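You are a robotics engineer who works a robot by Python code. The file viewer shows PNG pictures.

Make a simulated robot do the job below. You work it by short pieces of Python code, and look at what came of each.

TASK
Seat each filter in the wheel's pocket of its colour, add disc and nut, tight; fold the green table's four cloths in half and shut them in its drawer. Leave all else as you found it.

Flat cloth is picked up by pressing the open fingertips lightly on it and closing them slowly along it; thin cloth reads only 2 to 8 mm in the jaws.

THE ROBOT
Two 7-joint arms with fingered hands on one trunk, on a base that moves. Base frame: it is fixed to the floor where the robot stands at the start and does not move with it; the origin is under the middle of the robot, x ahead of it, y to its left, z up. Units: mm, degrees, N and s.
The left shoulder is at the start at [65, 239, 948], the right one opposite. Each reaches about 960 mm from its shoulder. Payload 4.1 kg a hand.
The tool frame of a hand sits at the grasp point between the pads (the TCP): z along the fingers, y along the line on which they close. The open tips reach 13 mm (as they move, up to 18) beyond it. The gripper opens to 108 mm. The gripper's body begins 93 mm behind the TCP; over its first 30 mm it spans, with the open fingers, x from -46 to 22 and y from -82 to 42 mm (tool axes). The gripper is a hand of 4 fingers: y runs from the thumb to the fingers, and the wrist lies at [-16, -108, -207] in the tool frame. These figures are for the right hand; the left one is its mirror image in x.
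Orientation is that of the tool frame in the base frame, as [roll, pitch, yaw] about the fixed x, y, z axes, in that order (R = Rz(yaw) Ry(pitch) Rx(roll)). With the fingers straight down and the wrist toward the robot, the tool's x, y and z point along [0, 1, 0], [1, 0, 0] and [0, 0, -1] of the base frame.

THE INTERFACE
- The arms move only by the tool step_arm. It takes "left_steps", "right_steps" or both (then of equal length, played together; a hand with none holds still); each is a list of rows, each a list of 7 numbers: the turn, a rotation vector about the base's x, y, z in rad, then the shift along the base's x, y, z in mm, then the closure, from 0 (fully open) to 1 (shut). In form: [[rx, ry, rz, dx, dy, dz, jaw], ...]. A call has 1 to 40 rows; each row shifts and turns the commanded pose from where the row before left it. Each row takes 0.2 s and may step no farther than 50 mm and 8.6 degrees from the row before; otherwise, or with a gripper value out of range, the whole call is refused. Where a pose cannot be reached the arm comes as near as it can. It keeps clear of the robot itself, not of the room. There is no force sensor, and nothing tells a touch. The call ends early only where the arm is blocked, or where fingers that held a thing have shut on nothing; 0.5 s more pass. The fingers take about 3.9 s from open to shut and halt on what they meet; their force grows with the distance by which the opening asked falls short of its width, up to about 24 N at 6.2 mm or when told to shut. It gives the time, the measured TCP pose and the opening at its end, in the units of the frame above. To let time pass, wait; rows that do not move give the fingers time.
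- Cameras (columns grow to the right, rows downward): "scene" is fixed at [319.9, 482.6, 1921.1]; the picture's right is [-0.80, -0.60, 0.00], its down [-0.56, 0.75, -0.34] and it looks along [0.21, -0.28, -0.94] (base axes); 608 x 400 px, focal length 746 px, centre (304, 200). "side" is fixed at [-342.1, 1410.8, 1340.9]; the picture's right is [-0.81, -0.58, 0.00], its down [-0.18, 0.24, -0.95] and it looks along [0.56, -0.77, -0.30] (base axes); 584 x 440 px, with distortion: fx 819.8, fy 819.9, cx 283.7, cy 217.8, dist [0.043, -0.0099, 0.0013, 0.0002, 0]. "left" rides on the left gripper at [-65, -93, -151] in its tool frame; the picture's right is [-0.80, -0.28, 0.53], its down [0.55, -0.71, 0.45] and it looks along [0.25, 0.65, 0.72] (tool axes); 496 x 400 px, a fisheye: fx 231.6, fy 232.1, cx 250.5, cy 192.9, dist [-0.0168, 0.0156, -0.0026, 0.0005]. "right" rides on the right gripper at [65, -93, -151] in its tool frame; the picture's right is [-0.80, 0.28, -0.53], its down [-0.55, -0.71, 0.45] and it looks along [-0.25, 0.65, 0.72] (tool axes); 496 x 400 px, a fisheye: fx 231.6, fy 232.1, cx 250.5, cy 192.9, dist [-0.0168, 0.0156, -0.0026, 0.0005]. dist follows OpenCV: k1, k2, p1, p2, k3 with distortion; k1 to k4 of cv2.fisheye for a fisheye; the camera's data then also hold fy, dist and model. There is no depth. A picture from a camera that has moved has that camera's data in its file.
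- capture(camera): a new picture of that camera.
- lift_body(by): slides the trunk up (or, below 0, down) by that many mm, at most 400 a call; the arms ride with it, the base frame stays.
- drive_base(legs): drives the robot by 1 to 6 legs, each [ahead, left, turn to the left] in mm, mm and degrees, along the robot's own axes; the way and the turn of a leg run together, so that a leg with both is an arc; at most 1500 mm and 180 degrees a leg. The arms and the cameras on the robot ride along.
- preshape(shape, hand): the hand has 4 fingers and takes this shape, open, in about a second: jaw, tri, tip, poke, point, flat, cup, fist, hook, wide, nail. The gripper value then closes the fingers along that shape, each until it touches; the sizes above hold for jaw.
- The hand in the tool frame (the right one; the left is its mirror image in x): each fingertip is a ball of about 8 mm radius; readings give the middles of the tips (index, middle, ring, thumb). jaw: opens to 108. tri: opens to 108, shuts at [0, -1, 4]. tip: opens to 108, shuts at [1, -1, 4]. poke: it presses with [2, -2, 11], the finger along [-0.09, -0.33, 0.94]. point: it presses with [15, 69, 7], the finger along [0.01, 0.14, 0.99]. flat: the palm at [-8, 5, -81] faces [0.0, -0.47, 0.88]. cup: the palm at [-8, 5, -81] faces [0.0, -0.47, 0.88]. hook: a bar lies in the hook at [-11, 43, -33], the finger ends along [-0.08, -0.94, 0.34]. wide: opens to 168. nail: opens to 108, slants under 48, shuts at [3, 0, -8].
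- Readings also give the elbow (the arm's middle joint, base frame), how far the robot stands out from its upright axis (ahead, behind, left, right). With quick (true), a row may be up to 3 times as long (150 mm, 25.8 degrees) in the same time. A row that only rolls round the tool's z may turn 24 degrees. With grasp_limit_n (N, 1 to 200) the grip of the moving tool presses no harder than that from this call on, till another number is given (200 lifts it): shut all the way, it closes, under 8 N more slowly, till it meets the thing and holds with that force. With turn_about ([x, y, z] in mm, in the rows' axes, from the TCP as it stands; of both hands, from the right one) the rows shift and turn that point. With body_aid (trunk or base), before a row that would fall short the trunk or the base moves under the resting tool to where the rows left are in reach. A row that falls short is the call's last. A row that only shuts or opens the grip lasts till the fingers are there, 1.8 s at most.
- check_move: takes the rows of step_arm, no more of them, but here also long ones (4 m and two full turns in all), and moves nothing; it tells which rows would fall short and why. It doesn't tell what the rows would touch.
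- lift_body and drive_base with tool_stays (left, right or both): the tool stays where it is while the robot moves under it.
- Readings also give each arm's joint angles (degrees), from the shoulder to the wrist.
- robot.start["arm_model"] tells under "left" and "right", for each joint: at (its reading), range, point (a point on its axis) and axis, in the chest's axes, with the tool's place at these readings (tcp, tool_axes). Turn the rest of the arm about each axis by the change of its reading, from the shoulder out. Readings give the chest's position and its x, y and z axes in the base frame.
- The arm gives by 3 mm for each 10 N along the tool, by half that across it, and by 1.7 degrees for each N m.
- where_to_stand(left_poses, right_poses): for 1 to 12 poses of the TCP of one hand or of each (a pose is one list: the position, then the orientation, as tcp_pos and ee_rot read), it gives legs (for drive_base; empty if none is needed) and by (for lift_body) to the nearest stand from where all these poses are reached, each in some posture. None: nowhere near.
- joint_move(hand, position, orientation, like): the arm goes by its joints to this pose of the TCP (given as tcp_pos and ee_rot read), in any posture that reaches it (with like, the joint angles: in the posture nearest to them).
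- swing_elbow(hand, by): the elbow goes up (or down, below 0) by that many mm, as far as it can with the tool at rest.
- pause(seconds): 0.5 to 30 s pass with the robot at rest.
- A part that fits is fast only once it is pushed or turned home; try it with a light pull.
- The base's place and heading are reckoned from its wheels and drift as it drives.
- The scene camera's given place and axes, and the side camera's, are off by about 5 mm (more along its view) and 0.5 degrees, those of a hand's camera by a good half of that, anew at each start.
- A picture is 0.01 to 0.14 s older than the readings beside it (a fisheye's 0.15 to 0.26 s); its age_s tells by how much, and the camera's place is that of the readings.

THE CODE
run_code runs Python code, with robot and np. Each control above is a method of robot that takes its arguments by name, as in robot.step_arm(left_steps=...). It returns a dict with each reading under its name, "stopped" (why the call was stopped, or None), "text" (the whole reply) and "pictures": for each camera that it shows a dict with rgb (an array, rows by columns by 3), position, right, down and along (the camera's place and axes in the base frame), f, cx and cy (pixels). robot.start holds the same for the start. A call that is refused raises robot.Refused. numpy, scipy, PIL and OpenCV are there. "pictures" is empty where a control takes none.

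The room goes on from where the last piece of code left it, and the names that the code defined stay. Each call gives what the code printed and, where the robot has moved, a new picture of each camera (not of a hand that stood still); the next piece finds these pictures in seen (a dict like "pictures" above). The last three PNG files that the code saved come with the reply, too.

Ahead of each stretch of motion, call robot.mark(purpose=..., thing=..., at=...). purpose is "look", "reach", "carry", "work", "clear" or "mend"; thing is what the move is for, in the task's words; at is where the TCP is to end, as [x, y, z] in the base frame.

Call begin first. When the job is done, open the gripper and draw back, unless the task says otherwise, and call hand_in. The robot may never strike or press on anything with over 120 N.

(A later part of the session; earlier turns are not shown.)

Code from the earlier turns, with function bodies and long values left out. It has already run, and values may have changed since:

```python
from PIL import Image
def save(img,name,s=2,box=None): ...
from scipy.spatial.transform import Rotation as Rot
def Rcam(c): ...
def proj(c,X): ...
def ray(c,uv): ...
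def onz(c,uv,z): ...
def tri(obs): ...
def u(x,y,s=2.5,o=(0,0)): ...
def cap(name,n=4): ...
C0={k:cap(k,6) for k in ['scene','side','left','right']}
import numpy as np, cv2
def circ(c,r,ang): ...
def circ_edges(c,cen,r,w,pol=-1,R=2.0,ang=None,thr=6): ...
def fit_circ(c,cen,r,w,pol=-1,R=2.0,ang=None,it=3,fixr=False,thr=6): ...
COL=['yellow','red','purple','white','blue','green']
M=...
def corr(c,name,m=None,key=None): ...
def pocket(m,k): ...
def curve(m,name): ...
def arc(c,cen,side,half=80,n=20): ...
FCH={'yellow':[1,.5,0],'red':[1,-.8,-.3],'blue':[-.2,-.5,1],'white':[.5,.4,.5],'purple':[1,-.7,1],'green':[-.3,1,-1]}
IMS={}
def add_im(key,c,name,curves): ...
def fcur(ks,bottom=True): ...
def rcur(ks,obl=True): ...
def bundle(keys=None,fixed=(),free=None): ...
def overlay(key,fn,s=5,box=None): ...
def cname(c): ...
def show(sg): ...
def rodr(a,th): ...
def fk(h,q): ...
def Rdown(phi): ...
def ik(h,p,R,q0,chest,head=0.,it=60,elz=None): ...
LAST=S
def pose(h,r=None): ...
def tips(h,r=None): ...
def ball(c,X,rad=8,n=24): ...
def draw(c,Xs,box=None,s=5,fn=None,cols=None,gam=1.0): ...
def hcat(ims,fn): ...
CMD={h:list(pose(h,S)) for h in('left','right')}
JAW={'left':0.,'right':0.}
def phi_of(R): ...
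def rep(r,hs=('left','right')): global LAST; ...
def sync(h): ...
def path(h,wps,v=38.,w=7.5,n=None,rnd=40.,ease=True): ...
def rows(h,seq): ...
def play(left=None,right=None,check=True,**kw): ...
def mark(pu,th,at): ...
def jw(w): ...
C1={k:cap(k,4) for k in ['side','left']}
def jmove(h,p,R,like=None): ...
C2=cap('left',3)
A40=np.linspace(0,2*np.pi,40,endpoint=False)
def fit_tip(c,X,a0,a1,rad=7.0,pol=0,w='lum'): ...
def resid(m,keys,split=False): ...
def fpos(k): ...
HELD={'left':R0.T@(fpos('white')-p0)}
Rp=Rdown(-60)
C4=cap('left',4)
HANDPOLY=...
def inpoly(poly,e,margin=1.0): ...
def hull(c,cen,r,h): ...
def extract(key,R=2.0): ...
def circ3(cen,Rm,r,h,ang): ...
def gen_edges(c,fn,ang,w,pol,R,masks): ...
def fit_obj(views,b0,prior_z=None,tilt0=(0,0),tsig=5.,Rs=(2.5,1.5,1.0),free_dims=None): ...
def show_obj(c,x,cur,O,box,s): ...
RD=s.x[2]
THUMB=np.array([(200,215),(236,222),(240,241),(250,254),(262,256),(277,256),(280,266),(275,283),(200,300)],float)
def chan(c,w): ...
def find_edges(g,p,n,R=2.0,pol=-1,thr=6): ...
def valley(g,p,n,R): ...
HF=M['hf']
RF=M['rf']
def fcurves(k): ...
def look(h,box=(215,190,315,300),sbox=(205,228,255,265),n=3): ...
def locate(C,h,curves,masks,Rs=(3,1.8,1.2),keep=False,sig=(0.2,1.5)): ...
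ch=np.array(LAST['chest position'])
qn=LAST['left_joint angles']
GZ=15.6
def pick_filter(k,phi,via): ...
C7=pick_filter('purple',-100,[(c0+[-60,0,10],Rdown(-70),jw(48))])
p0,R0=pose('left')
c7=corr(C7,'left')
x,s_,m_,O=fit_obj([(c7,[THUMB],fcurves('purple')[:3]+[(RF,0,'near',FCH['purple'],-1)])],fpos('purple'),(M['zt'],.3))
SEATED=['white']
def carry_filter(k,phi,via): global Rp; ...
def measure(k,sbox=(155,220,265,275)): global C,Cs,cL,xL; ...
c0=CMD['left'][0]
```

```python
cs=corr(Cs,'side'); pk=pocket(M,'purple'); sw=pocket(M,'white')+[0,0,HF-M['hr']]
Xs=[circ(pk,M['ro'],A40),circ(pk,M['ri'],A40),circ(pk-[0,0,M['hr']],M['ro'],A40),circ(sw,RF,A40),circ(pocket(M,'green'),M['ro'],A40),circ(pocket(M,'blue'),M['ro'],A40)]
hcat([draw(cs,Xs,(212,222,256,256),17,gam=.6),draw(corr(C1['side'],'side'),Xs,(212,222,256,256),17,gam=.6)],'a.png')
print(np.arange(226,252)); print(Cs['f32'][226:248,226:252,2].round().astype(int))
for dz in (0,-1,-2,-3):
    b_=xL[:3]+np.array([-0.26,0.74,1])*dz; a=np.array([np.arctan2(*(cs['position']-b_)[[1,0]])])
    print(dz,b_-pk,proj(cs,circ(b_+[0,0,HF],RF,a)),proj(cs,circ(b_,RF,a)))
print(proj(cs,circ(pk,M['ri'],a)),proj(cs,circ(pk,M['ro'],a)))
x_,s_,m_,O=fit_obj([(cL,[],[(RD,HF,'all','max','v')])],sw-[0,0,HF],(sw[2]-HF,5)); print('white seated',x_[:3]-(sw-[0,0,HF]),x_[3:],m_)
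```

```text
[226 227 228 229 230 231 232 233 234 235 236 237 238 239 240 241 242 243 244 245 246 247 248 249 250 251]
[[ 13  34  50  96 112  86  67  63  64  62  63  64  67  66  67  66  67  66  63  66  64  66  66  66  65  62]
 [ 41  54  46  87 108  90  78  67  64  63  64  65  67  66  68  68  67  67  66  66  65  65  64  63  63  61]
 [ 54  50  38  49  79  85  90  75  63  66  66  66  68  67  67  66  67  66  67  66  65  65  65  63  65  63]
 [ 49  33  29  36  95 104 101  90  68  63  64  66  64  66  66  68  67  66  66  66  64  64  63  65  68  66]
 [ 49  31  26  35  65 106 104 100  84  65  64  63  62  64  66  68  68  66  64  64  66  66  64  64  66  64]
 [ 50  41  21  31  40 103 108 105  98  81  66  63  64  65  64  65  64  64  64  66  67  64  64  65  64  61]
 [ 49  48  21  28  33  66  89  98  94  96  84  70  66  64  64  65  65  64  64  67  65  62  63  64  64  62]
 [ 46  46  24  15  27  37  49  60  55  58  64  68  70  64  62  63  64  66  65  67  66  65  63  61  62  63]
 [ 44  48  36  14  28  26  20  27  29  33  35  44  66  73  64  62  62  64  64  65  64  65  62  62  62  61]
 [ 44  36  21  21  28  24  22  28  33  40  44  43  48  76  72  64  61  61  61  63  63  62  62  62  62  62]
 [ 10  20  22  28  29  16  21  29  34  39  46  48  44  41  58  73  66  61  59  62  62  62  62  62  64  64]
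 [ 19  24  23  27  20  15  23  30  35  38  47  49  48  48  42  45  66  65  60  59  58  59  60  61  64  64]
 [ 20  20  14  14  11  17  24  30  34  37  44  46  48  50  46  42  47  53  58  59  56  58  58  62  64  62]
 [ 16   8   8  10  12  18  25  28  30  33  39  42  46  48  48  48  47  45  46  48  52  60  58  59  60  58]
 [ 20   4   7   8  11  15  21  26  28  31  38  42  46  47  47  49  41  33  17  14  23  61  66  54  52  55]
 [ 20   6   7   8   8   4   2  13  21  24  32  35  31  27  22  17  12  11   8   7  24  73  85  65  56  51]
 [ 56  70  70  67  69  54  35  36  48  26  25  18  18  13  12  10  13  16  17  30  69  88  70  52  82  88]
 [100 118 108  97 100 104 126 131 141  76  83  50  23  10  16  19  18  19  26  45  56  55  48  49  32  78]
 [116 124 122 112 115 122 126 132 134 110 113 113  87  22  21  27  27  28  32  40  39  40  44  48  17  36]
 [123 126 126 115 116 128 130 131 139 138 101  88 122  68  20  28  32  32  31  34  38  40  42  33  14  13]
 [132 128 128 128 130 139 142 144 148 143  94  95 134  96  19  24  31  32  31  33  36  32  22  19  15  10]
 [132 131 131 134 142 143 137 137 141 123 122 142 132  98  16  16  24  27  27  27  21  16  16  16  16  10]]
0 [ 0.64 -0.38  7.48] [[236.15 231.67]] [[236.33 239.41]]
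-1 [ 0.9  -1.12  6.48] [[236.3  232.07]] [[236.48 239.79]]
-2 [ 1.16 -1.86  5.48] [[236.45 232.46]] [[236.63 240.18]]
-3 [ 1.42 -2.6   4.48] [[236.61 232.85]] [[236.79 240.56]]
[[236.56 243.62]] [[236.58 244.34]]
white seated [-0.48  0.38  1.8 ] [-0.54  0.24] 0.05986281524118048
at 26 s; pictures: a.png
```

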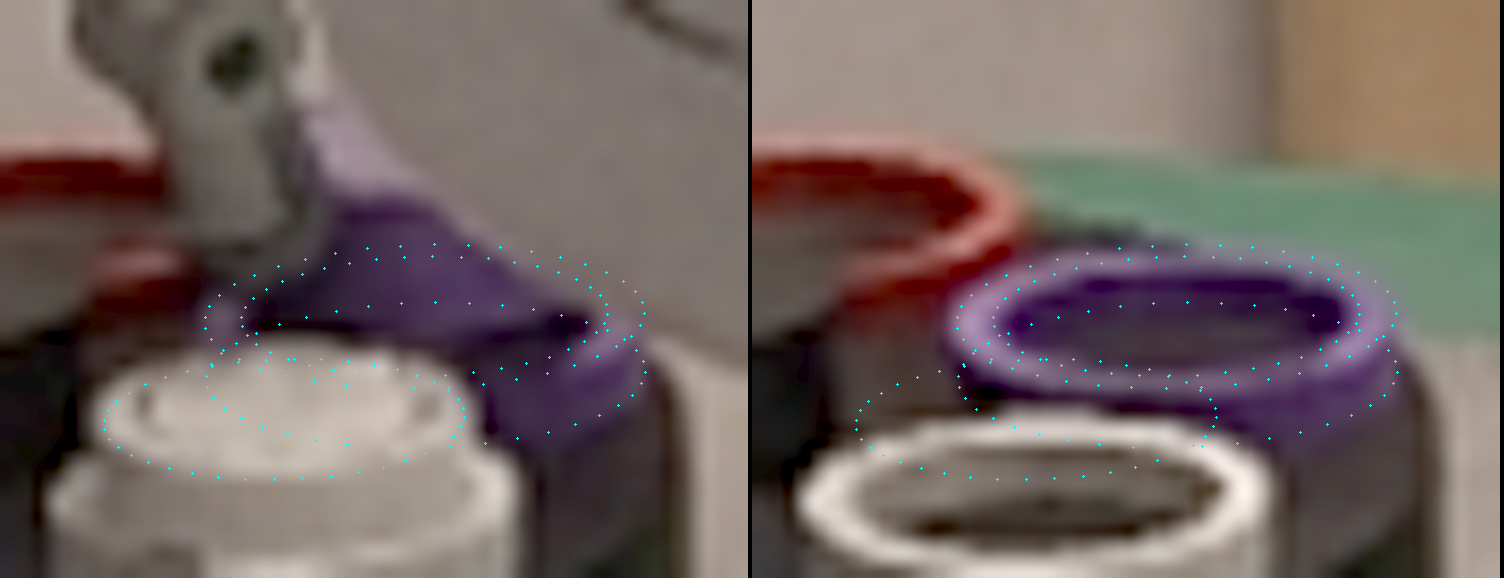

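```python
def lower(dxy,dz):
    c0=CMD['left'][0].copy(); d=np.r_[dxy,0.]
    seq=[(c0+d+[0,0,-z],Rp,JAW['left']) for z in (1.5,dz*0.45,dz*0.75,dz)]
    p_=pose('left')[0]; r=play(left=seq); print('moved',pose('left')[0]-p_,r['left_fingertips'])
def check_in(k):
    global C,Cs,cL
    C=cap('left',3); Cs=cap('side',3); p,R=pose('left'); b=p+R@HELD['left']; c=corr(C,'left')
    masks=[HANDPOLY,hull(c,b,20,15),hull(c,np.array([M['wx'],M['wy'],M['zr']-7]),22,17)]+[hull(c,pocket(M,s),19.5,8.5) for s in SEATED]
    cur=rcur([q for q in COL if q not in SEATED])+[(f'rb:{s}','near','max',-1) for s in SEATED]+[('dt:','all','lum',-1)]
    cL=locate(C,'left',cur,masks); fc=[(RD,HF,'all','max','v'),(RF,HF,'near','max',-1)]
    print('kin z',b[2]-M['zr'])
    for z in (b[2]+1,b[2],b[2]-1):
        x,s_,m_,O=fit_obj([(cL,[THUMB],fc)],b,(z,.1)); print('rel',x[:3]-pocket(M,k),'tilt',x[3:],round(m_,2))
    cs=corr(Cs,'side'); q=proj(cs,b)[0]; b=np.r_[pocket(M,k)[:2],b[2]]
    hcat([draw(cL,[],(225,200,310,290),8,gam=.7),draw(cs,[circ(b+[0,0,HF],RF,A40)],(q[0]-22,q[1]-22,q[0]+22,q[1]+16),18,gam=.7)],'a.png')
lower((-1.0,1.4),9.3); check_in('purple')
```

```text
left t 27.4 p [552.2 307.  865.5] err [-0.43 -0.18 -0.09] rerr [-0.2   0.02 -0.1 ] phi -95.1 w 30.1 el [270.0, 566.0, 1037.0] q [75.7, 83.1, -55.6, 105.5, 133.2, -78.2, -53.6]
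moved [-1.   0.7 -9.5] [[-9.9, 22.1, 4.2], [9.8, 22.9, 3.9], [26.5, -4.4, -70.8], [1.7, -23.9, 2.6]]
l13 n 207 res 0.11 rot [-0.04 -0.09 -0.01] shift [-0.07 -0.55  0.16]
kin z -3.8800437532893284
rel [ 0.03  1.48 -2.88] tilt [ 0.62 -0.81] 0.14
rel [ 0.4   0.69 -3.88] tilt [ 0.25 -1.17] 0.14
rel [ 0.77 -0.14 -4.88] tilt [-0.23 -1.53] 0.14
at 27 s; pictures: scene, left, side, a.png
```

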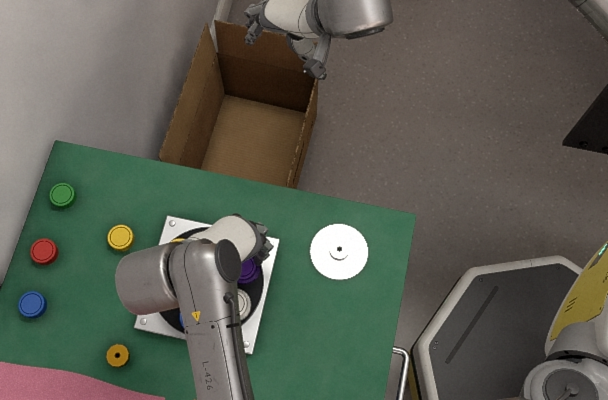

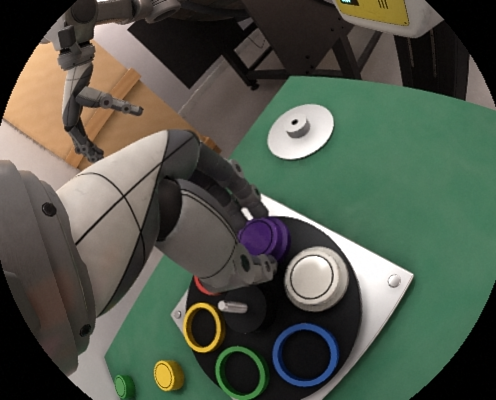

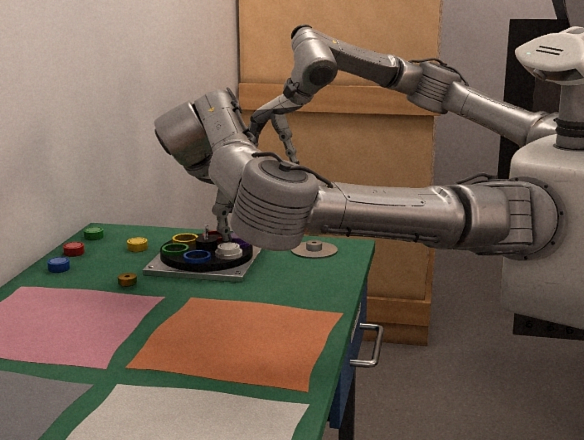

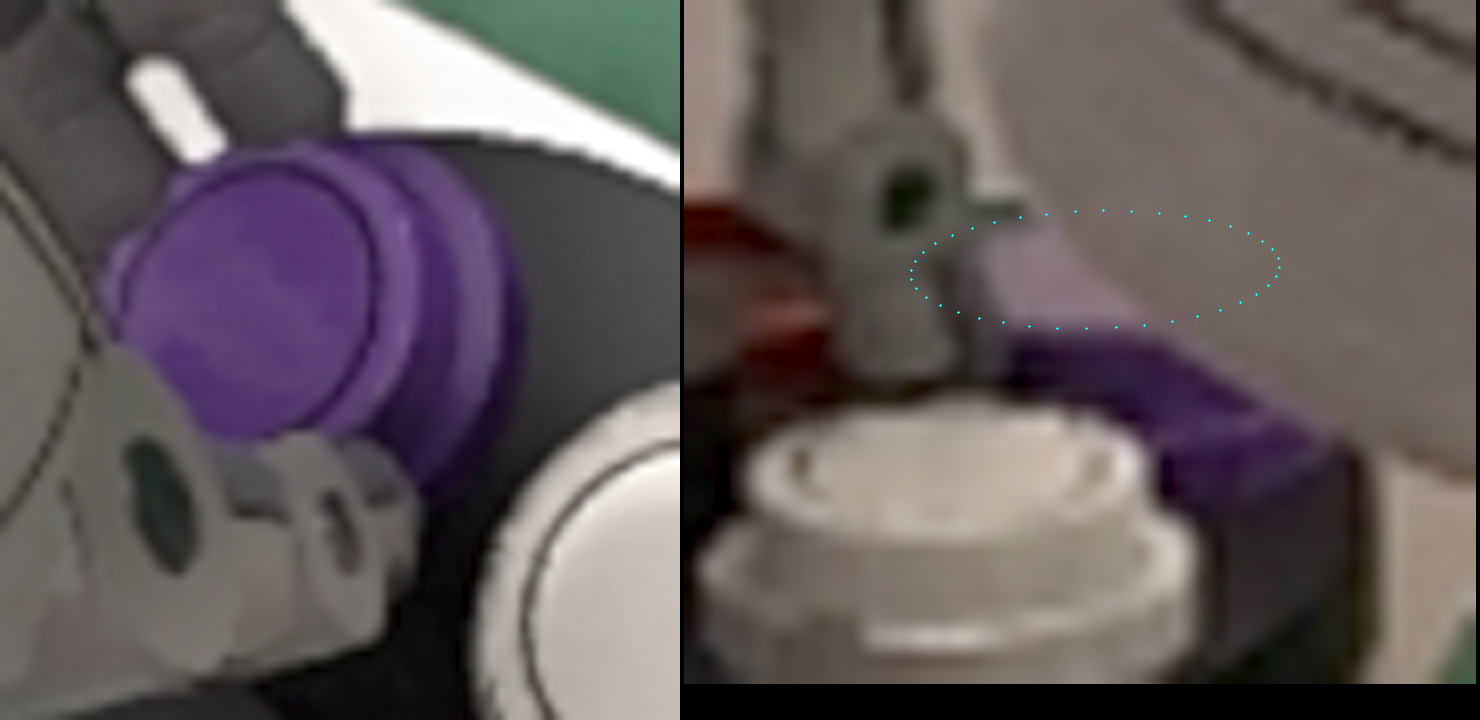

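```python
def release(k):
    c0=CMD['left'][0].copy(); mark('clear',k+' filter',c0+[0,0,25])
    play(left=[(c0+[0,0,0.3],Rp,jw(41)),(c0+[0,0,6],Rp,jw(43)),(c0+[0,0,25],Rp,jw(45))]); SEATED.append(k)
def after_pick(k,Cg):
    p0,R0=pose('left'); cg=corr(Cg,'left'); fc=[(RD,HF,'all','max','v'),(RF,HF,'near','max',-1),(RF,0,'near',FCH[k],-1)]
    x,s_,m_,O=fit_obj([(cg,[THUMB],fc)],fpos(k),(M['zt'],.1)); HELD['left']=R0.T@(x[:3]-p0); HELD['left'][2]=GZ-0.1
    print('shift on table',x[:3]-fpos(k),x[3:],round(m_,2),'in tool',R0.T@(x[:3]-p0))
    Image.fromarray(show_obj(cg,x,fc,O,(220,195,310,290),8)).save('a.png')
release('purple')
c0=CMD['left'][0]
Cg=pick_filter('blue',-5,[(c0+[0,0,35],Rdown(-88),None),((690,440,925),Rdown(-35),jw(50))])
after_pick('blue',Cg)
```

```text
left t 29.3 p [552.6 307.  890.5] err [-0.03 -0.18 -0.09] rerr [-0.2   0.02 -0.1 ] phi -95.1 w 44.4 el [272.0, 564.0, 1044.0] q [77.6, 82.9, -54.3, 104.0, 134.3, -80.8, -52.3]
left t 34.3 p [773.7 531.1 837.9] err [-0.83 -0.2   0.06] rerr [-0.11 -0.09 -0.1 ] phi -5.1 w 31.7 el [319.0, 538.0, 1024.0] q [79.6, 74.9, -72.8, 71.0, 92.7, -55.3, 10.0]
[[-9.1, 22.4, 3.6], [10.0, 24.4, 3.9], [26.9, -6.7, -65.9], [1.1, -23.2, 3.5]]
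shift on table [1.59 1.26 0.01] [ 0.96 -0.23] 0.3 in tool [ 1.7   3.46 15.66]
at 34 s; pictures: scene, left, side, a.png
```

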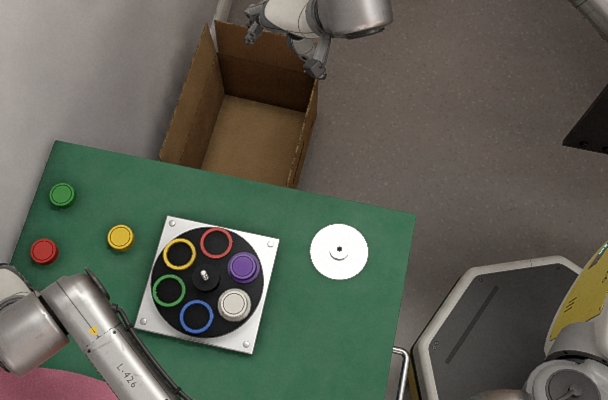

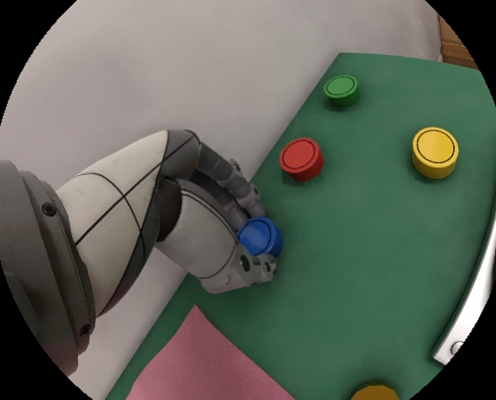

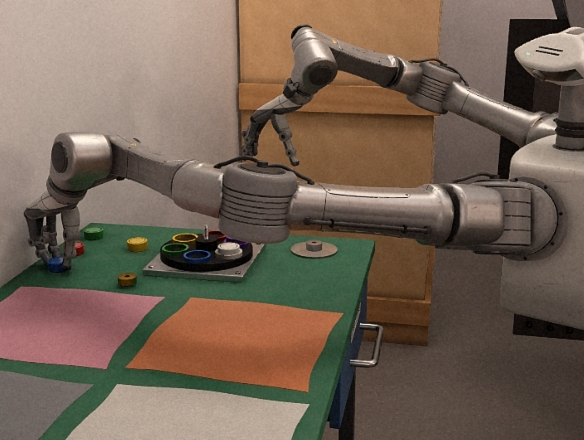

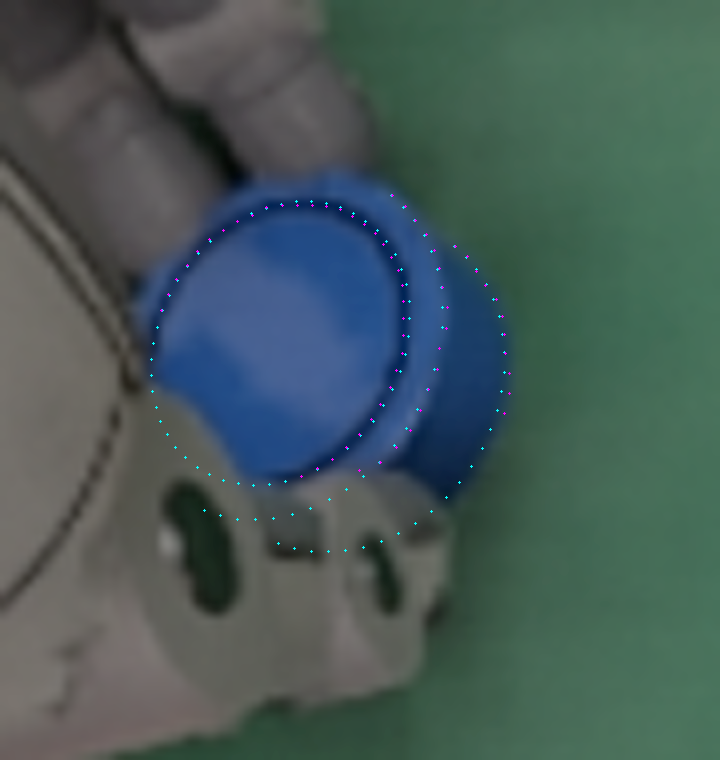

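```python
def refine_held(k,Cg,others):
    p0,R0=pose('left'); c=corr(Cg,'left')
    cg=locate(Cg,'left',fcur(others),[HANDPOLY]); fc=[(RD,HF,'all','max','v'),(RF,HF,'near','max',-1),(RF,0,'near',FCH[k],-1)]
    x,s_,m_,O=fit_obj([(cg,[THUMB],fc)],fpos(k),(M['zt'],.1))
    inC=Rcam(cg)@(x[:3]-cg['position']); inT=R0.T@(c['position']+Rcam(c).T@inC-p0); print('shift',x[:3]-fpos(k),'in tool',inT)
    x,s_,m_,O=fit_obj([(c,[THUMB],fc)],fpos(k),(M['zt'],5)); print('free',R0.T@(x[:3]-p0),m_)
    return inT
print(refine_held('blue',Cg,['red','green','yellow']))
TA=np.arctan2(M['tbl_farY']-M['tbl_nearY'],M['tbl_farX']-M['tbl_nearX']); U=np.array([np.cos(TA),np.sin(TA),0]); V=np.array([-np.sin(TA),np.cos(TA),0])
uv=lambda X:np.array([X@U,X@V,np.array(X)[...,2]]).T
print(np.degrees(TA),uv(np.array([M['tbl_nearX'],M['tbl_nearY'],0])),uv(np.array([M['tbl_farX'],M['tbl_farY'],0])))
print('wall foot',uv(onz(corr(C0['right'],'right'),[u(240,637,3),u(430,675,3),u(780,730,3)],0)))
```

```text
l14 n 160 res 0.19 rot [-0.02  0.13 -0.04] shift [ 0.15 -1.32 -0.33]
shift [ 0.96 -0.29  0.01] in tool [ 1.55  3.01 15.09]
free [-0.25 -1.62  9.13] 0.25149111553923864
[ 1.55  3.01 15.09]
23.90274951923342 [390.3  -94.58   0.  ] [981.51 -94.58   0.  ]
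wall foot [[ 977.16   62.21    0.  ]
 [ 983.94 -263.34    0.  ]
 [ 986.26 -944.21    0.  ]]
at 34 s; pictures: none, as the robot has not moved
```

```python
cr=corr(C0['right'],'right'); cc=corr(C0['scene'],'scene'); c2=corr(C2,'left')
W=lambda u_,v_,z_:np.outer(np.atleast_1d(u_),U)+np.outer(np.atleast_1d(v_),V)+np.outer(np.atleast_1d(z_),[0,0,1.])
vs=np.linspace(-1100,100,120)
Ls=[W(980+0*vs,vs,0*vs),W(980+0*vs,vs,80+0*vs),W(1000+0*vs,vs,80+0*vs)]; cols=[(0,255,255),(255,255,0),(255,0,255)]
hcat([draw(cr,Ls,(70,190,160,235),10,cols=cols,gam=.7),draw(cc,Ls,(200,0,245,45),10,cols=cols,gam=.7)],'a.png')
hcat([draw(c2,Ls,(325,70,365,130),10,cols=cols,gam=.7),draw(corr(C4,'left'),Ls,(215,110,255,150),10,cols=cols,gam=.7)],'b.png')
cs=corr(cap('side',3),'side'); p,R=pose('left')
draw(cs,[p+np.array([[x_,y_,z_] for z_ in np.arange(-120,15,4)])@R.T for x_,y_ in [(10,40),(10,50),(10,60)]],(10,150,110,285),8,'c.png',cols=cols,gam=.7)
```

```text
at 34 s; pictures: a.png, b.png, c.png
```

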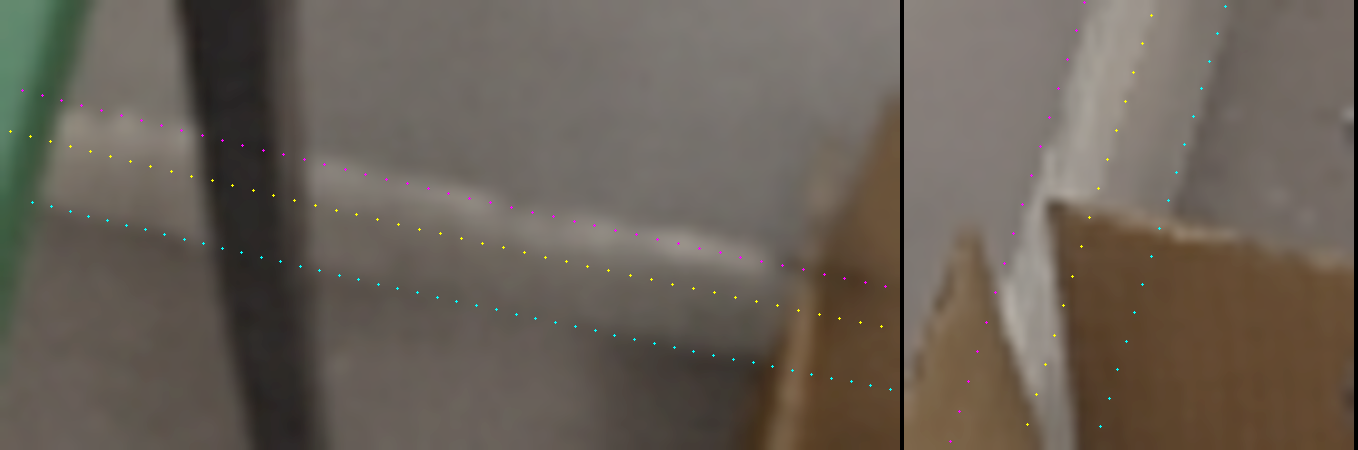

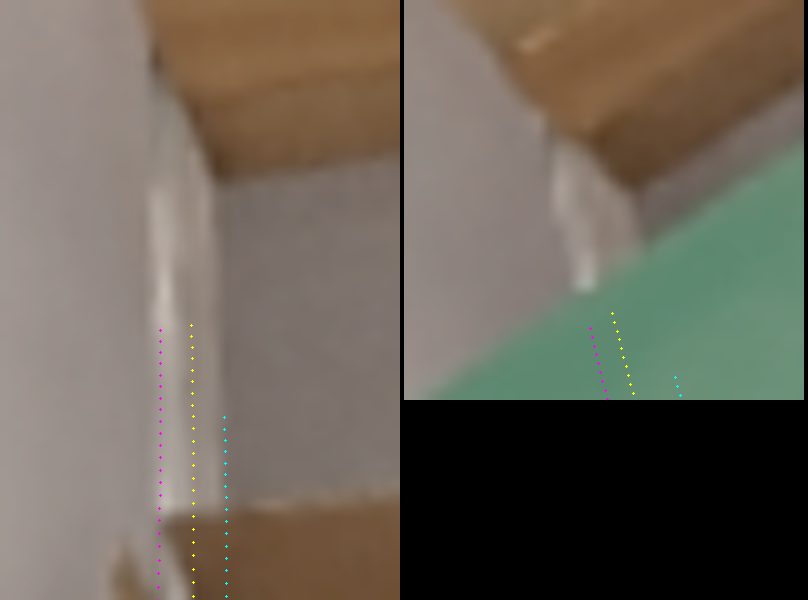

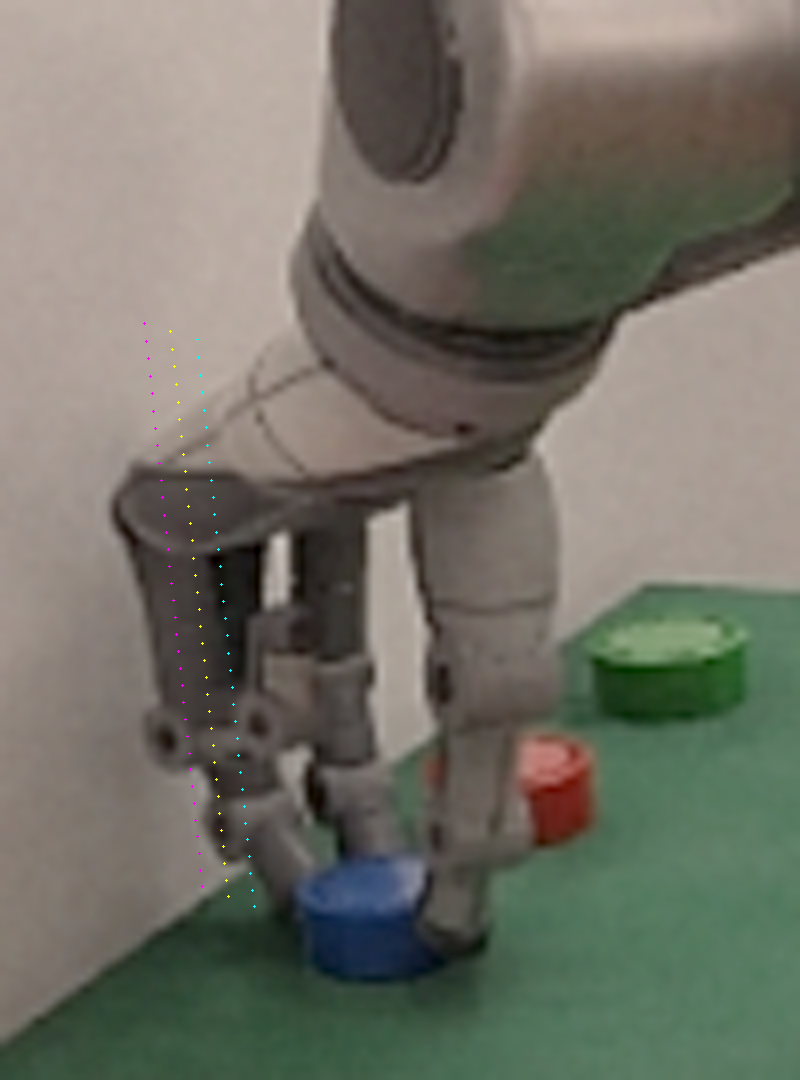

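```python
HELD['left']=np.array([1.3,2.7,14.6])
def measure(k):
    global C,Cs,cL,xL
    C=cap('left',4); Cs=cap('side',4); p,R=pose('left'); b=p+R@HELD['left']; c=corr(C,'left')
    masks=[HANDPOLY,hull(c,b,20,15),hull(c,np.array([M['wx'],M['wy'],M['zr']-7]),22,17)]+[hull(c,pocket(M,s),19.5,8.5) for s in SEATED]
    cur=rcur([q for q in COL if q not in SEATED])+[(f'rb:{s}','near','max',-1) for s in SEATED]+[('dt:','all','lum',-1)]
    cL=locate(C,'left',cur,masks,keep=True); key=list(IMS)[-1]
    sh=cL['position']-c['position']; bz=CMD['left'][0][2]-HELD['left'][2]-0.3
    fc=[(RD,HF,'all','max','v'),(RF,HF,'near','max',-1),(RF,0,'near','max',-1)]
    x0,s_,m_,OL=fit_obj([(cL,[THUMB],fc)],b+sh,(b[2]+sh[2]+2,2),Rs=(2,1.2,1))
    d=x0[:3]+[0,0,7]-cL['position']; d/=d[2]; print('free',x0[:3]-pocket(M,k),x0[3:],round(m_,2),'ray',d)
    cs=corr(Cs,'side'); a=np.array([np.arctan2(*(cs['position']-b)[[1,0]])])
    for dz in (1,0,-1):
        bb=x0[:3]+d*(bz+dz-x0[2]); print('rel',bb-pocket(M,k),'side near top/bottom',proj(cs,circ(bb+[0,0,HF],RF,a))[0],proj(cs,circ(bb,RF,a))[0])
    xL=np.r_[x0[:3]+d*(bz-x0[2]),0,0]
    overlay(key,'b.png',3,(110,60,440,390)); del IMS[key]
    for i in range(6): del M[f'{key}_{i}']
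    q=proj(cs,xL[:3])[0]
    hcat([show_obj(cL,x0,fc,OL,(225,200,310,290),8),draw(cs,[circ(xL[:3],RF,A40),circ(xL[:3]+[0,0,HF],RF,A40),circ(pocket(M,k),M['ro'],A40)],(q[0]-22,q[1]-22,q[0]+22,q[1]+16),18,gam=.7,cols=[(0,255,255),(0,255,255),(255,255,0)])],'a.png')
    return xL[:3]-pocket(M,k)
c0=CMD['left'][0]
carry_filter('blue',-5,[(c0+[-6,-3,40],None,None),((610,430,903),None,None)])
rel=measure('blue')
```

```text
left t 36.8 p [559.8 401.1 873.6] err [-0.78 -0.37 -0.39] rerr [-0.01 -0.1   0.  ] phi -5.0 w 31.9 el [151.0, 597.0, 1075.0] q [79.1, 102.9, -70.8, 130.2, 79.4, -57.5, 49.1]
l15 n 168 res 0.15 rot [ 0.   -0.23  0.08] shift [-2.19 -0.17  2.62]
free [-4.72 -0.75 10.56] [0.36 1.87] 0.16 ray [-0.63 -0.35  1.  ]
rel [-1.99  0.79  6.2 ] side near top/bottom [196.97 246.71] [197.29 254.8 ]
rel [-1.36  1.14  5.2 ] side near top/bottom [196.58 247.25] [196.89 255.33]
rel [-0.73  1.49  4.2 ] side near top/bottom [196.19 247.78] [196.5  255.86]
at 37 s; pictures: scene, left, side, b.png, a.png
```

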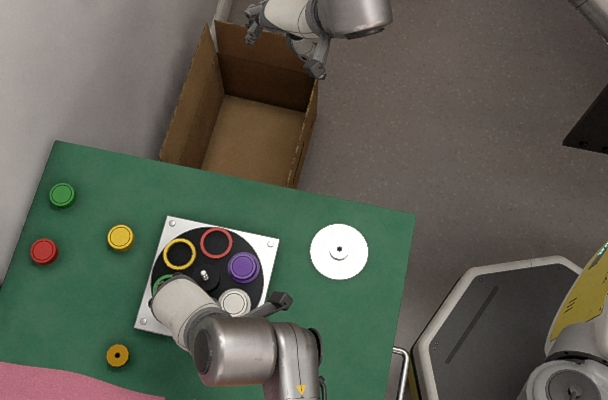

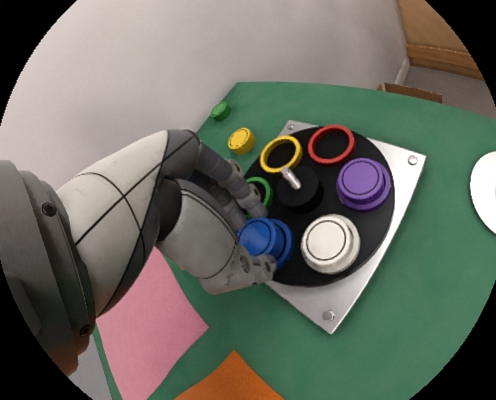

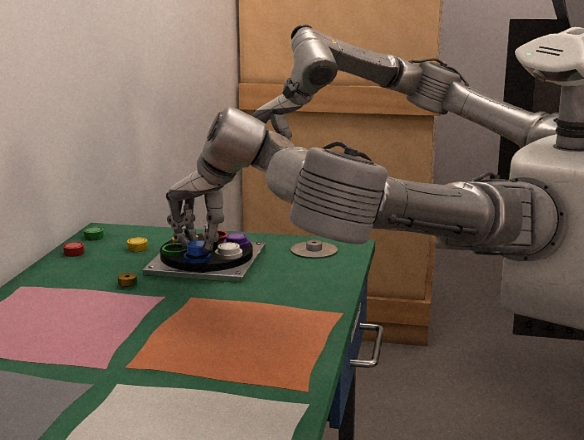

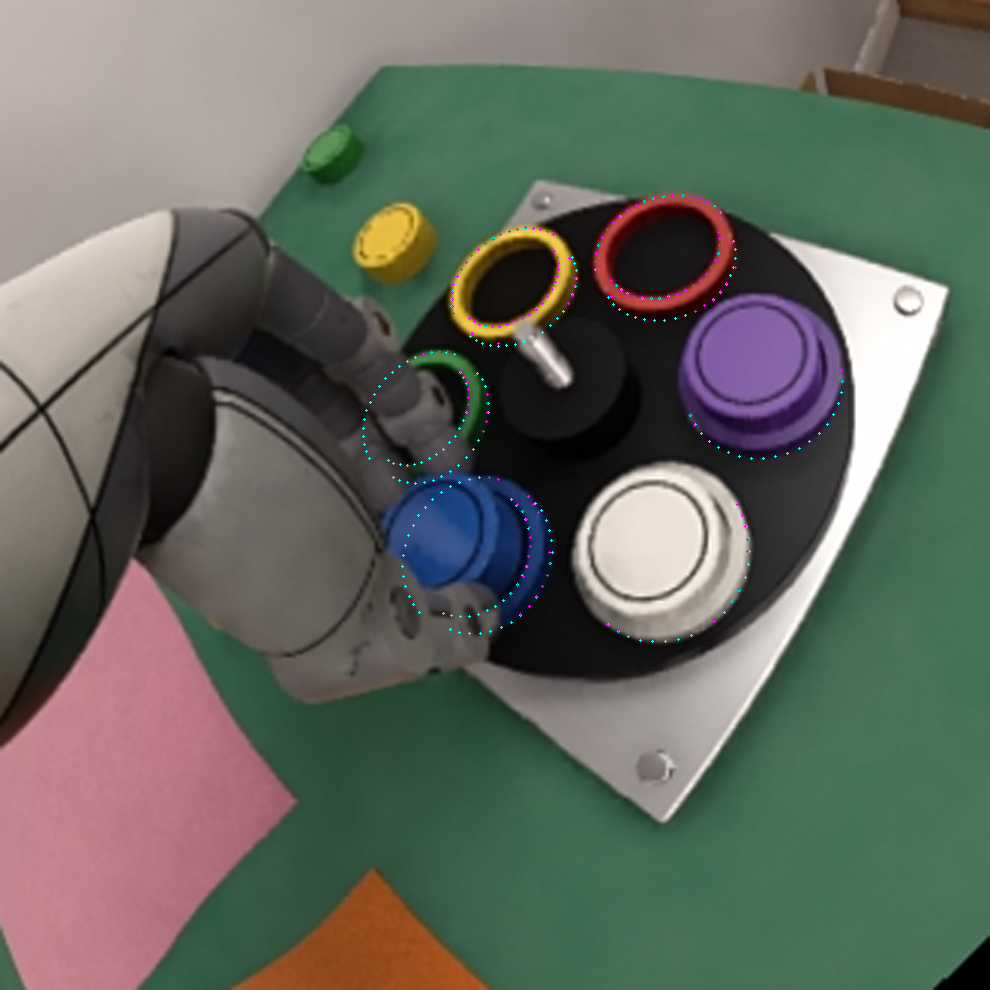

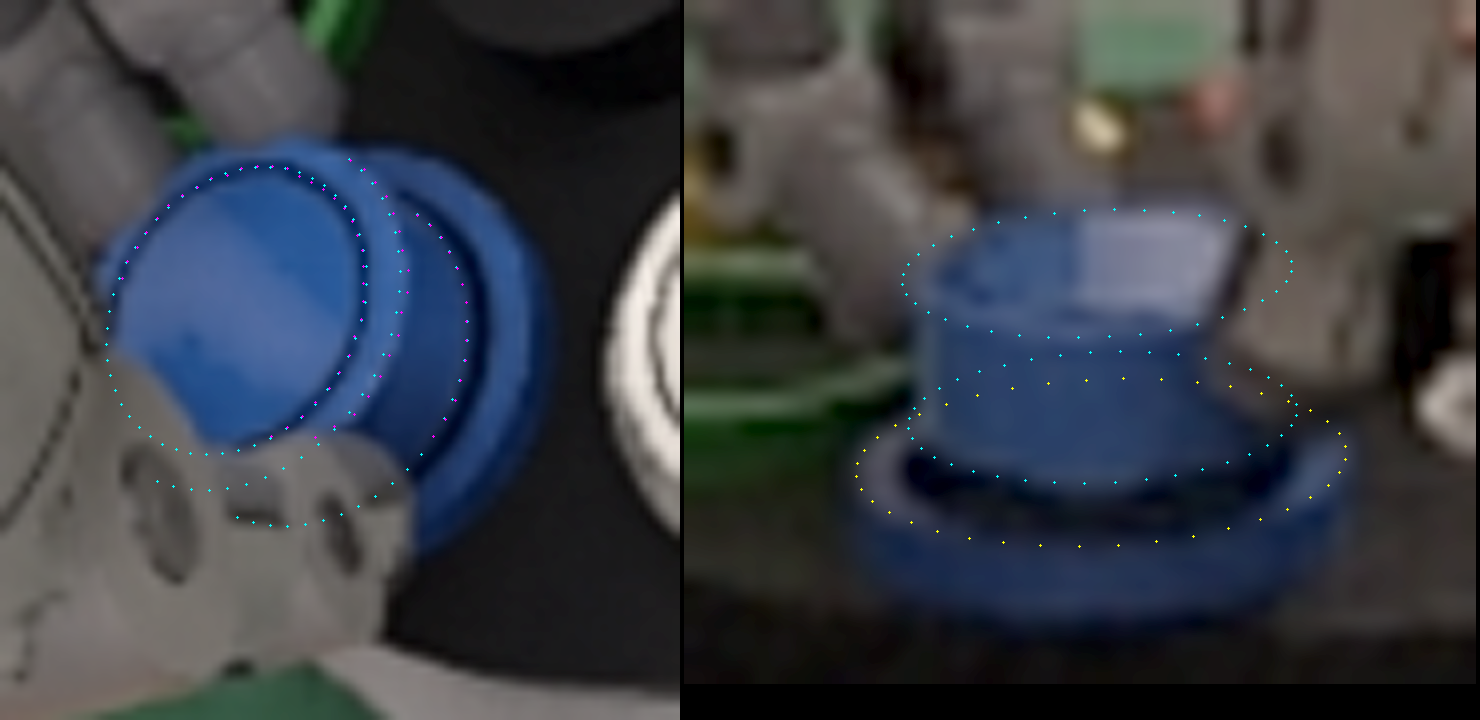

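```python
cs=corr(Cs,'side'); print(np.arange(181,214)); print((Cs['f32'][240:263,181:214,2]).round().astype(int))
for nm,cen,r_ in [('top',xL[:3]+[0,0,HF],RF),('bot',xL[:3],RF),('ring o',pocket(M,'blue'),M['ro']),('ring i',pocket(M,'blue'),M['ri'])]:
    q=proj(cs,circ(cen,r_,np.linspace(0,6.283,400))); print(nm,q.min(0),q.max(0))
```

```text
[181 182 183 184 185 186 187 188 189 190 191 192 193 194 195 196 197 198 199 200 201 202 203 204 205 206 207 208 209 210 211 212 213]
[[ 38  44  50  57  74  89  60  56  47  20  30  42  52  66  67  75  78  65  69  74  75  74  62  50  48  49  46  48  47  39  37  39  38]
 [ 36  42  46  50  54  70  60  68  66  52  63  70  75  76  77 108 114 120 122 127 125 114  93  69  32  48  47  46  41  33  31  34  38]
 [ 31  39  41  44  49  62  68  63  58  68  72  88  91  93  92 113 116 116 120 124 126 126 122  62  12  43  45  39  35  37  40  32  24]
 [ 26  30  34  40  46  54  68  63  64  82  90  93  95  96  91 112 115 117 120 125 125 126 112  44  22  53  49  48  42  45  36  29  13]
 [ 37  26  33  34  41  57  72  61  66  86  92  91  96  97  92 112 113 118 120 126 126 127  88  23  38  54  53  54  50  52  29  28   8]
 [ 15  27  31  30  31  50  78  79  78  70  85  87  95  95  98 113 116 122 125 130 122 104  56  17  50  55  55  56  60  58  34  38   6]
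 [  1  26  24  22  24  34  59  69  84  90  95  97  91  85  76  80  89  91  85  92 101  83  39  32  59  55  57  57  59  44  37  42   5]
 [  3  20  26  18  12  21  60  61  67  71  79  85  88  89  93  91  83  81  76  72  64  46  34  47  61  59  60  60  58  26  49  44   6]
 [ 13   8  12  18   8  26  59  59  65  68  71  72  73  72  73  73  69  67  63  56  50  44  39  33  41  60  61  60  56  29  48  31   1]
 [ 11  14  23  37  44  39  59  58  66  68  72  70  72  73  73  73  70  68  64  59  49  42  40  30  23  29  37  46  44  32  36  23   0]
 [ 28  36  36  28  15  14  56  56  62  66  71  70  72  74  70  73  70  66  63  58  49  41  42  38  32  24  22  22  22  18  16   9   1]
 [ 21   0   1   1   1  14  59  56  61  67  71  70  71  72  70  70  69  65  62  61  53  44  34  32  35  28  19  14  11  10  11  12  11]
 [  2   3   2   9  20  43  65  56  60  65  70  69  70  72  70  69  70  66  64  58  52  47  40  30  21  21  16  16  17  19  17  18  15]
 [  7   6  12  36  57  44  44  54  59  63  66  68  70  70  70  70  70  68  64  58  50  47  42  34  24  19  16  30  41  44  26  20  18]
 [  4   6  24  54  52  16  14  31  48  58  64  66  66  68  68  70  67  65  62  54  47  44  38  32  19  16  16  50  68  59  29  20  20]
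 [  4   9  26  53  48  11   9   8  14  20  30  37  54  62  63  64  62  61  47  34  29  20  16  13   8  11  30  69  74  50  28  22  22]
 [  7  10  24  52  58  30  12   7  12  12  15  12  18  25  33  34  32  27  16  11  12  14  14  14  12  24  54  72  60  40  25  20  18]
 [  9  13  22  38  54  51  40  21  20  15  12  15  13  12  14  15  14  14  16  16  12  14  15  18  31  41  50  47  40  40  27  22  19]
 [  9  14  25  34  39  42  45  40  36  25  22  22  20  18  18  19  17  16  17  19  18  24  30  34  39  40  38  40  37  39  26  22  22]
 [ 11  14  24  34  38  40  44  42  42  40  41  40  38  40  40  36  36  40  39  39  37  40  45  44  44  43  39  40  36  34  25  25  24]
 [ 14  14  20  28  36  41  44  44  46  47  48  50  49  50  53  52  50  50  50  48  44  44  44  44  43  39  35  34  29  29  27  23  24]
 [ 14  14  18  22  28  35  38  40  44  47  48  50  51  52  54  54  52  50  49  49  46  43  41  38  34  29  25  24  25  25  21  22  23]
 [ 12  10  14  16  16  18  25  28  32  35  42  46  48  50  51  49  46  46  44  42  36  32  30  25  20  16  21  21  22  24  22  24  23]]
top [185.61 240.14] [207.26 247.28]
bot [185.95 248.05] [207.53 255.36]
ring o [183.06 249.55] [210.31 258.86]
ring i [185.34 250.3 ] [208.05 258.06]
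at 37 s; pictures: none, as the robot has not moved
```

```python
lower((1.8,-0.8),8.3); check_in('blue')
```

```text
left t 38.1 p [561.7 400.9 865.5] err [-0.68  0.23 -0.19] rerr [-0.11 -0.09 -0.1 ] phi -5.1 w 31.9 el [153.0, 597.0, 1073.0] q [78.1, 102.5, -71.3, 130.2, 78.1, -56.6, 49.7]
moved [ 1.9 -0.2 -8.1] [[-9.1, 22.4, 3.6], [10.3, 22.5, 4.6], [26.4, -4.5, -71.8], [1.1, -23.2, 3.5]]
l16 n 150 res 0.13 rot [-0.01 -0.15  0.07] shift [-1.27 -0.36  0.94]
kin z -2.9894765948071154
rel [-0.34 -0.34 -1.99] tilt [0.56 0.56] 0.16
rel [ 0.46 -0.07 -2.99] tilt [ 0.54 -0.01] 0.15
rel [ 1.27  0.21 -3.99] tilt [ 0.55 -0.58] 0.14
at 38 s; pictures: scene, left, side, a.png
```

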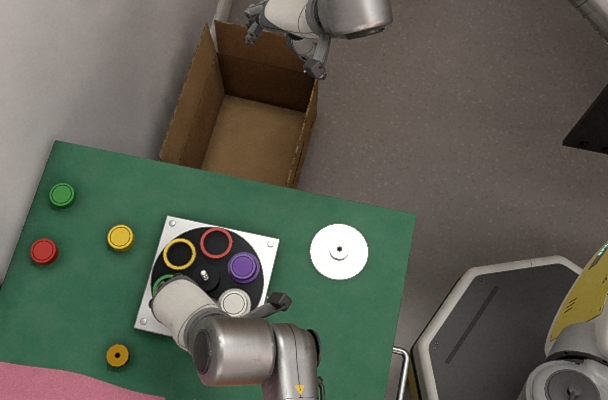

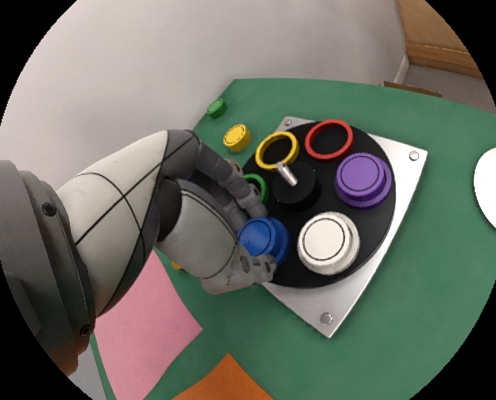

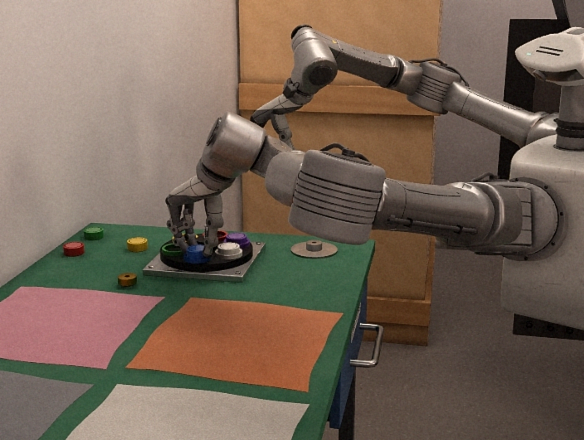

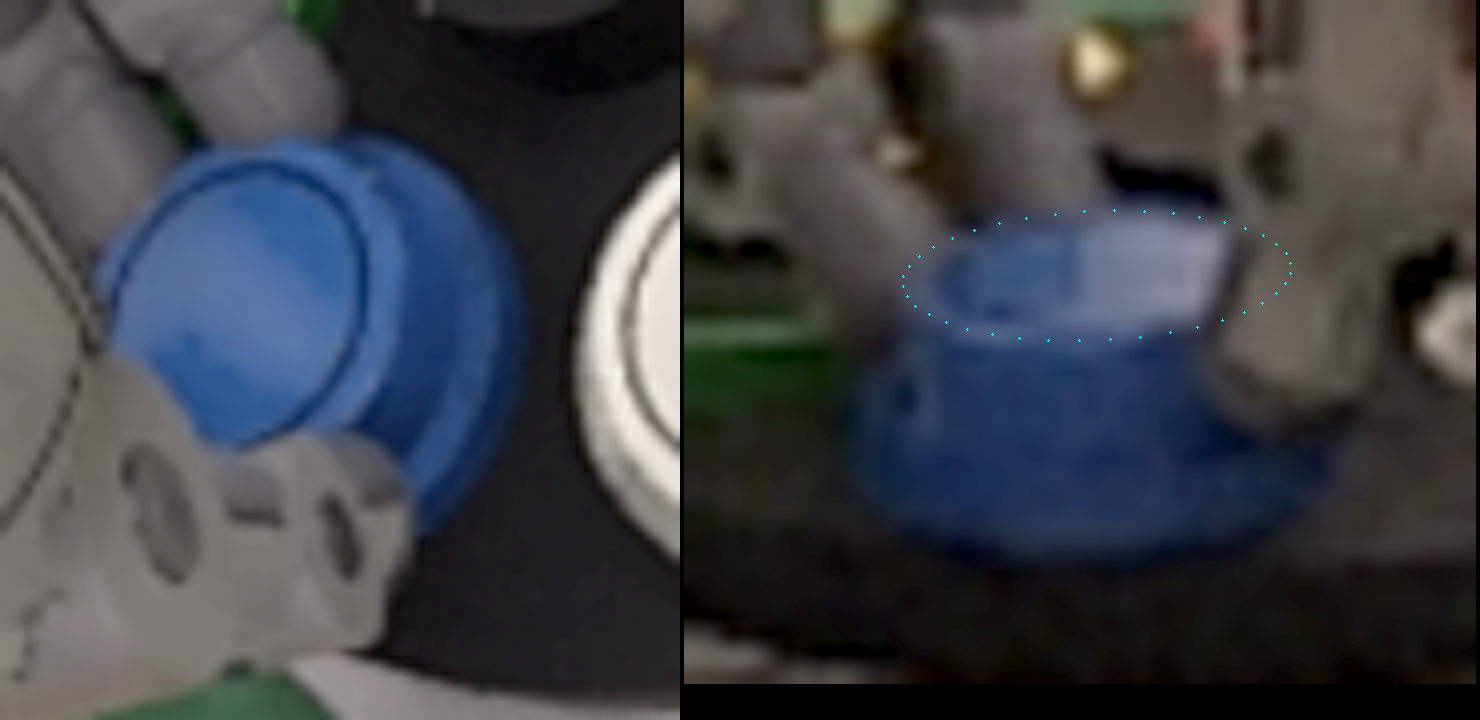

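```python
def pick_filter(k,phi,via,op=50):
    Rg=Rdown(phi); g=fpos(k)+[0,0,GZ]-0.9*Rg[:,1]
    mark('reach',k+' filter',g)
    seq=path('left',via+[(g+[0,0,50],Rg,jw(op)),(g+[0,0,22],Rg,jw(op))],rnd=25)
    seq=seq[:-1]+[(g+[0,0,z],Rg,jw(op)) for z in (17,6,0)]+[(g,Rg,jw(26))]
    r=play(left=seq,grasp_limit_n=12); print(r['left_fingertips'])
    return cap('left',3)
release('blue')
c0=CMD['left'][0]
Cg=pick_filter('red',20,[(c0+[25,15,18],None,None)])
after_pick('red',Cg); print(refine_held('red',Cg,['green','yellow']))
```

```text
left t 39.9 p [560.8 400.2 890.8] err [-1.58 -0.47  0.11] rerr [-0.11 -0.09  0.  ] phi -5.0 w 45.8 el [152.0, 596.0, 1077.0] q [80.4, 102.6, -69.1, 129.2, 82.1, -59.7, 47.8]
left t 43.6 p [817.2 459.7 845.4] err [ 0.16 -0.76  7.56] rerr [ 0.14 -0.38 -0.2 ] phi 19.8 w 27.5 el [367.0, 495.0, 1023.0] q [84.0, 65.7, -77.8, 73.2, 71.1, -63.4, 51.5]
[[-8.7, 19.0, 3.2], [10.1, 11.8, 1.0], [27.5, -7.0, -65.6], [0.1, -17.4, 1.5]]
shift on table [0.3  1.44 0.  ] [0.79 0.11] 0.22 in tool [ 2.03  1.62 23.17]
l17 n 91 res 0.13 rot [-0.06  0.03 -0.04] shift [-0.92 -1.26 -1.03]
shift [-0.79 -0.44  0.01] in tool [ 1.72  1.35 22.  ]
free [ 0.75 -0.87 18.23] 0.18122360387745767
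[ 1.72  1.35 22.  ]
at 44 s; pictures: scene, left, side, a.png
```

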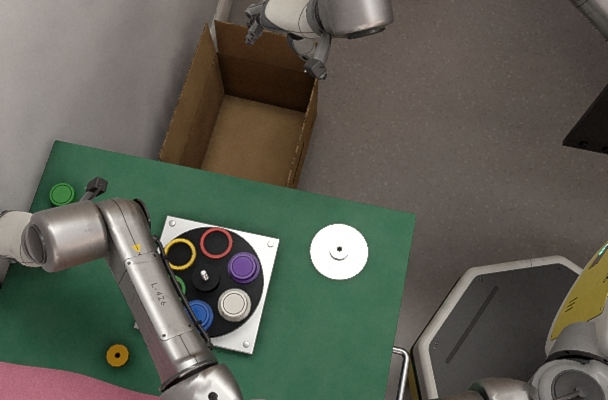

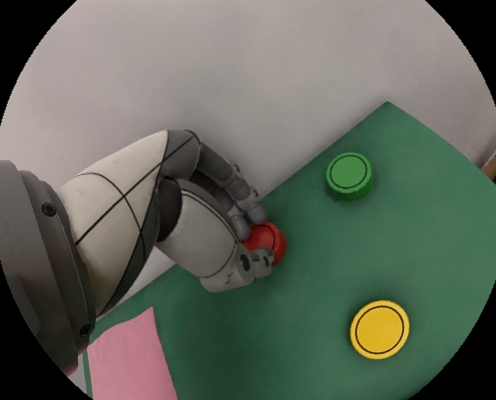

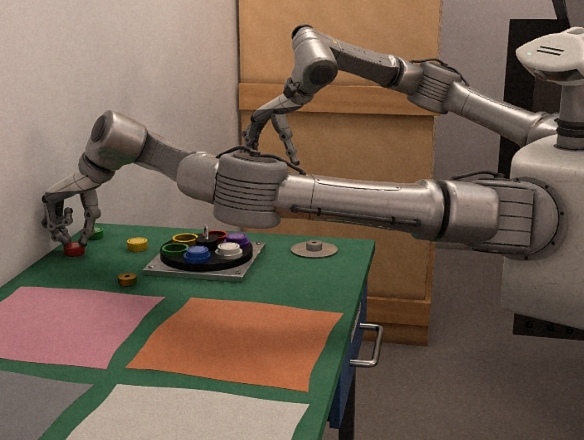

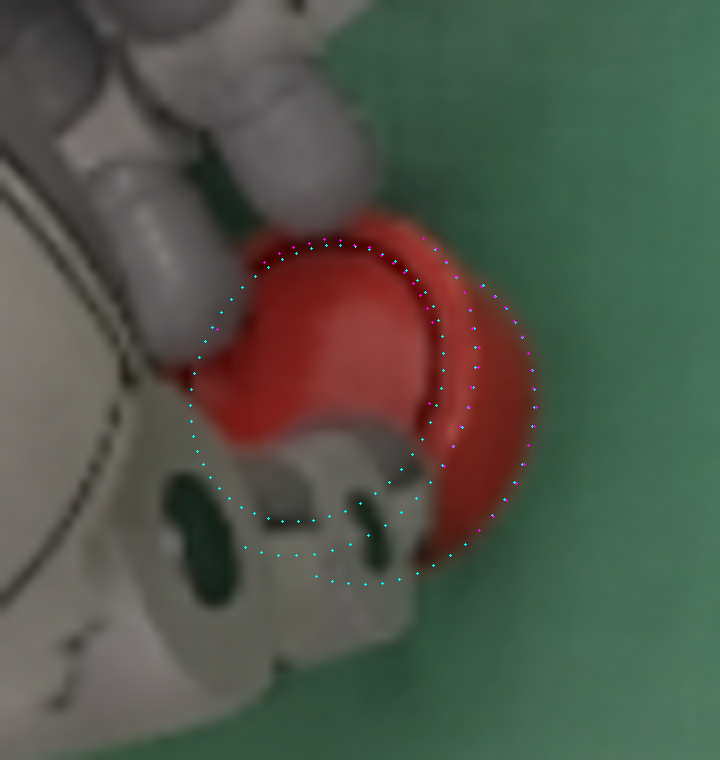

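```python
Rg=CMD['left'][1]; g=CMD['left'][0].copy()
mark('mend','red filter',g)
r=play(left=[(g+[0,0,7],Rg,JAW['left']),(g+[0,0,14],Rg,JAW['left']),(g+[0,0,14],Rg,jw(52))]); print(r['left_fingertips'])
r=play(left=[(g+[0,0,z],Rg,jw(52)) for z in (8,3,0)]); print(r['left_fingertips'])
Cg=cap('left',2); draw(corr(Cg,'left'),[],(200,150,320,300),6,'a.png',gam=.8)
```

```text
left t 45.7 p [810.3 457.5 848. ] err [-6.74 -2.96 -3.84] rerr [ 0.1  -0.28  0.2 ] phi 20.2 w 49.5 el [363.0, 498.0, 1024.0] q [84.0, 66.5, -77.6, 75.0, 70.8, -64.3, 52.9]
[[-9.3, 32.9, 3.6], [9.7, 27.2, 2.6], [27.3, -8.0, -60.4], [2.7, -34.0, 2.9]]
left t 46.9 p [810.4 457.2 845.9] err [-6.64 -3.26  8.06] rerr [ 0.83 -2.25  0.4 ] phi 20.4 w 50.8 el [361.0, 502.0, 1020.0] q [82.8, 67.0, -77.6, 76.6, 67.9, -62.5, 55.2]
[[-9.2, 34.7, 4.4], [9.7, 30.4, 2.7], [27.3, -8.0, -60.4], [2.7, -34.0, 2.9]]
at 47 s; pictures: scene, left, side, a.png
```

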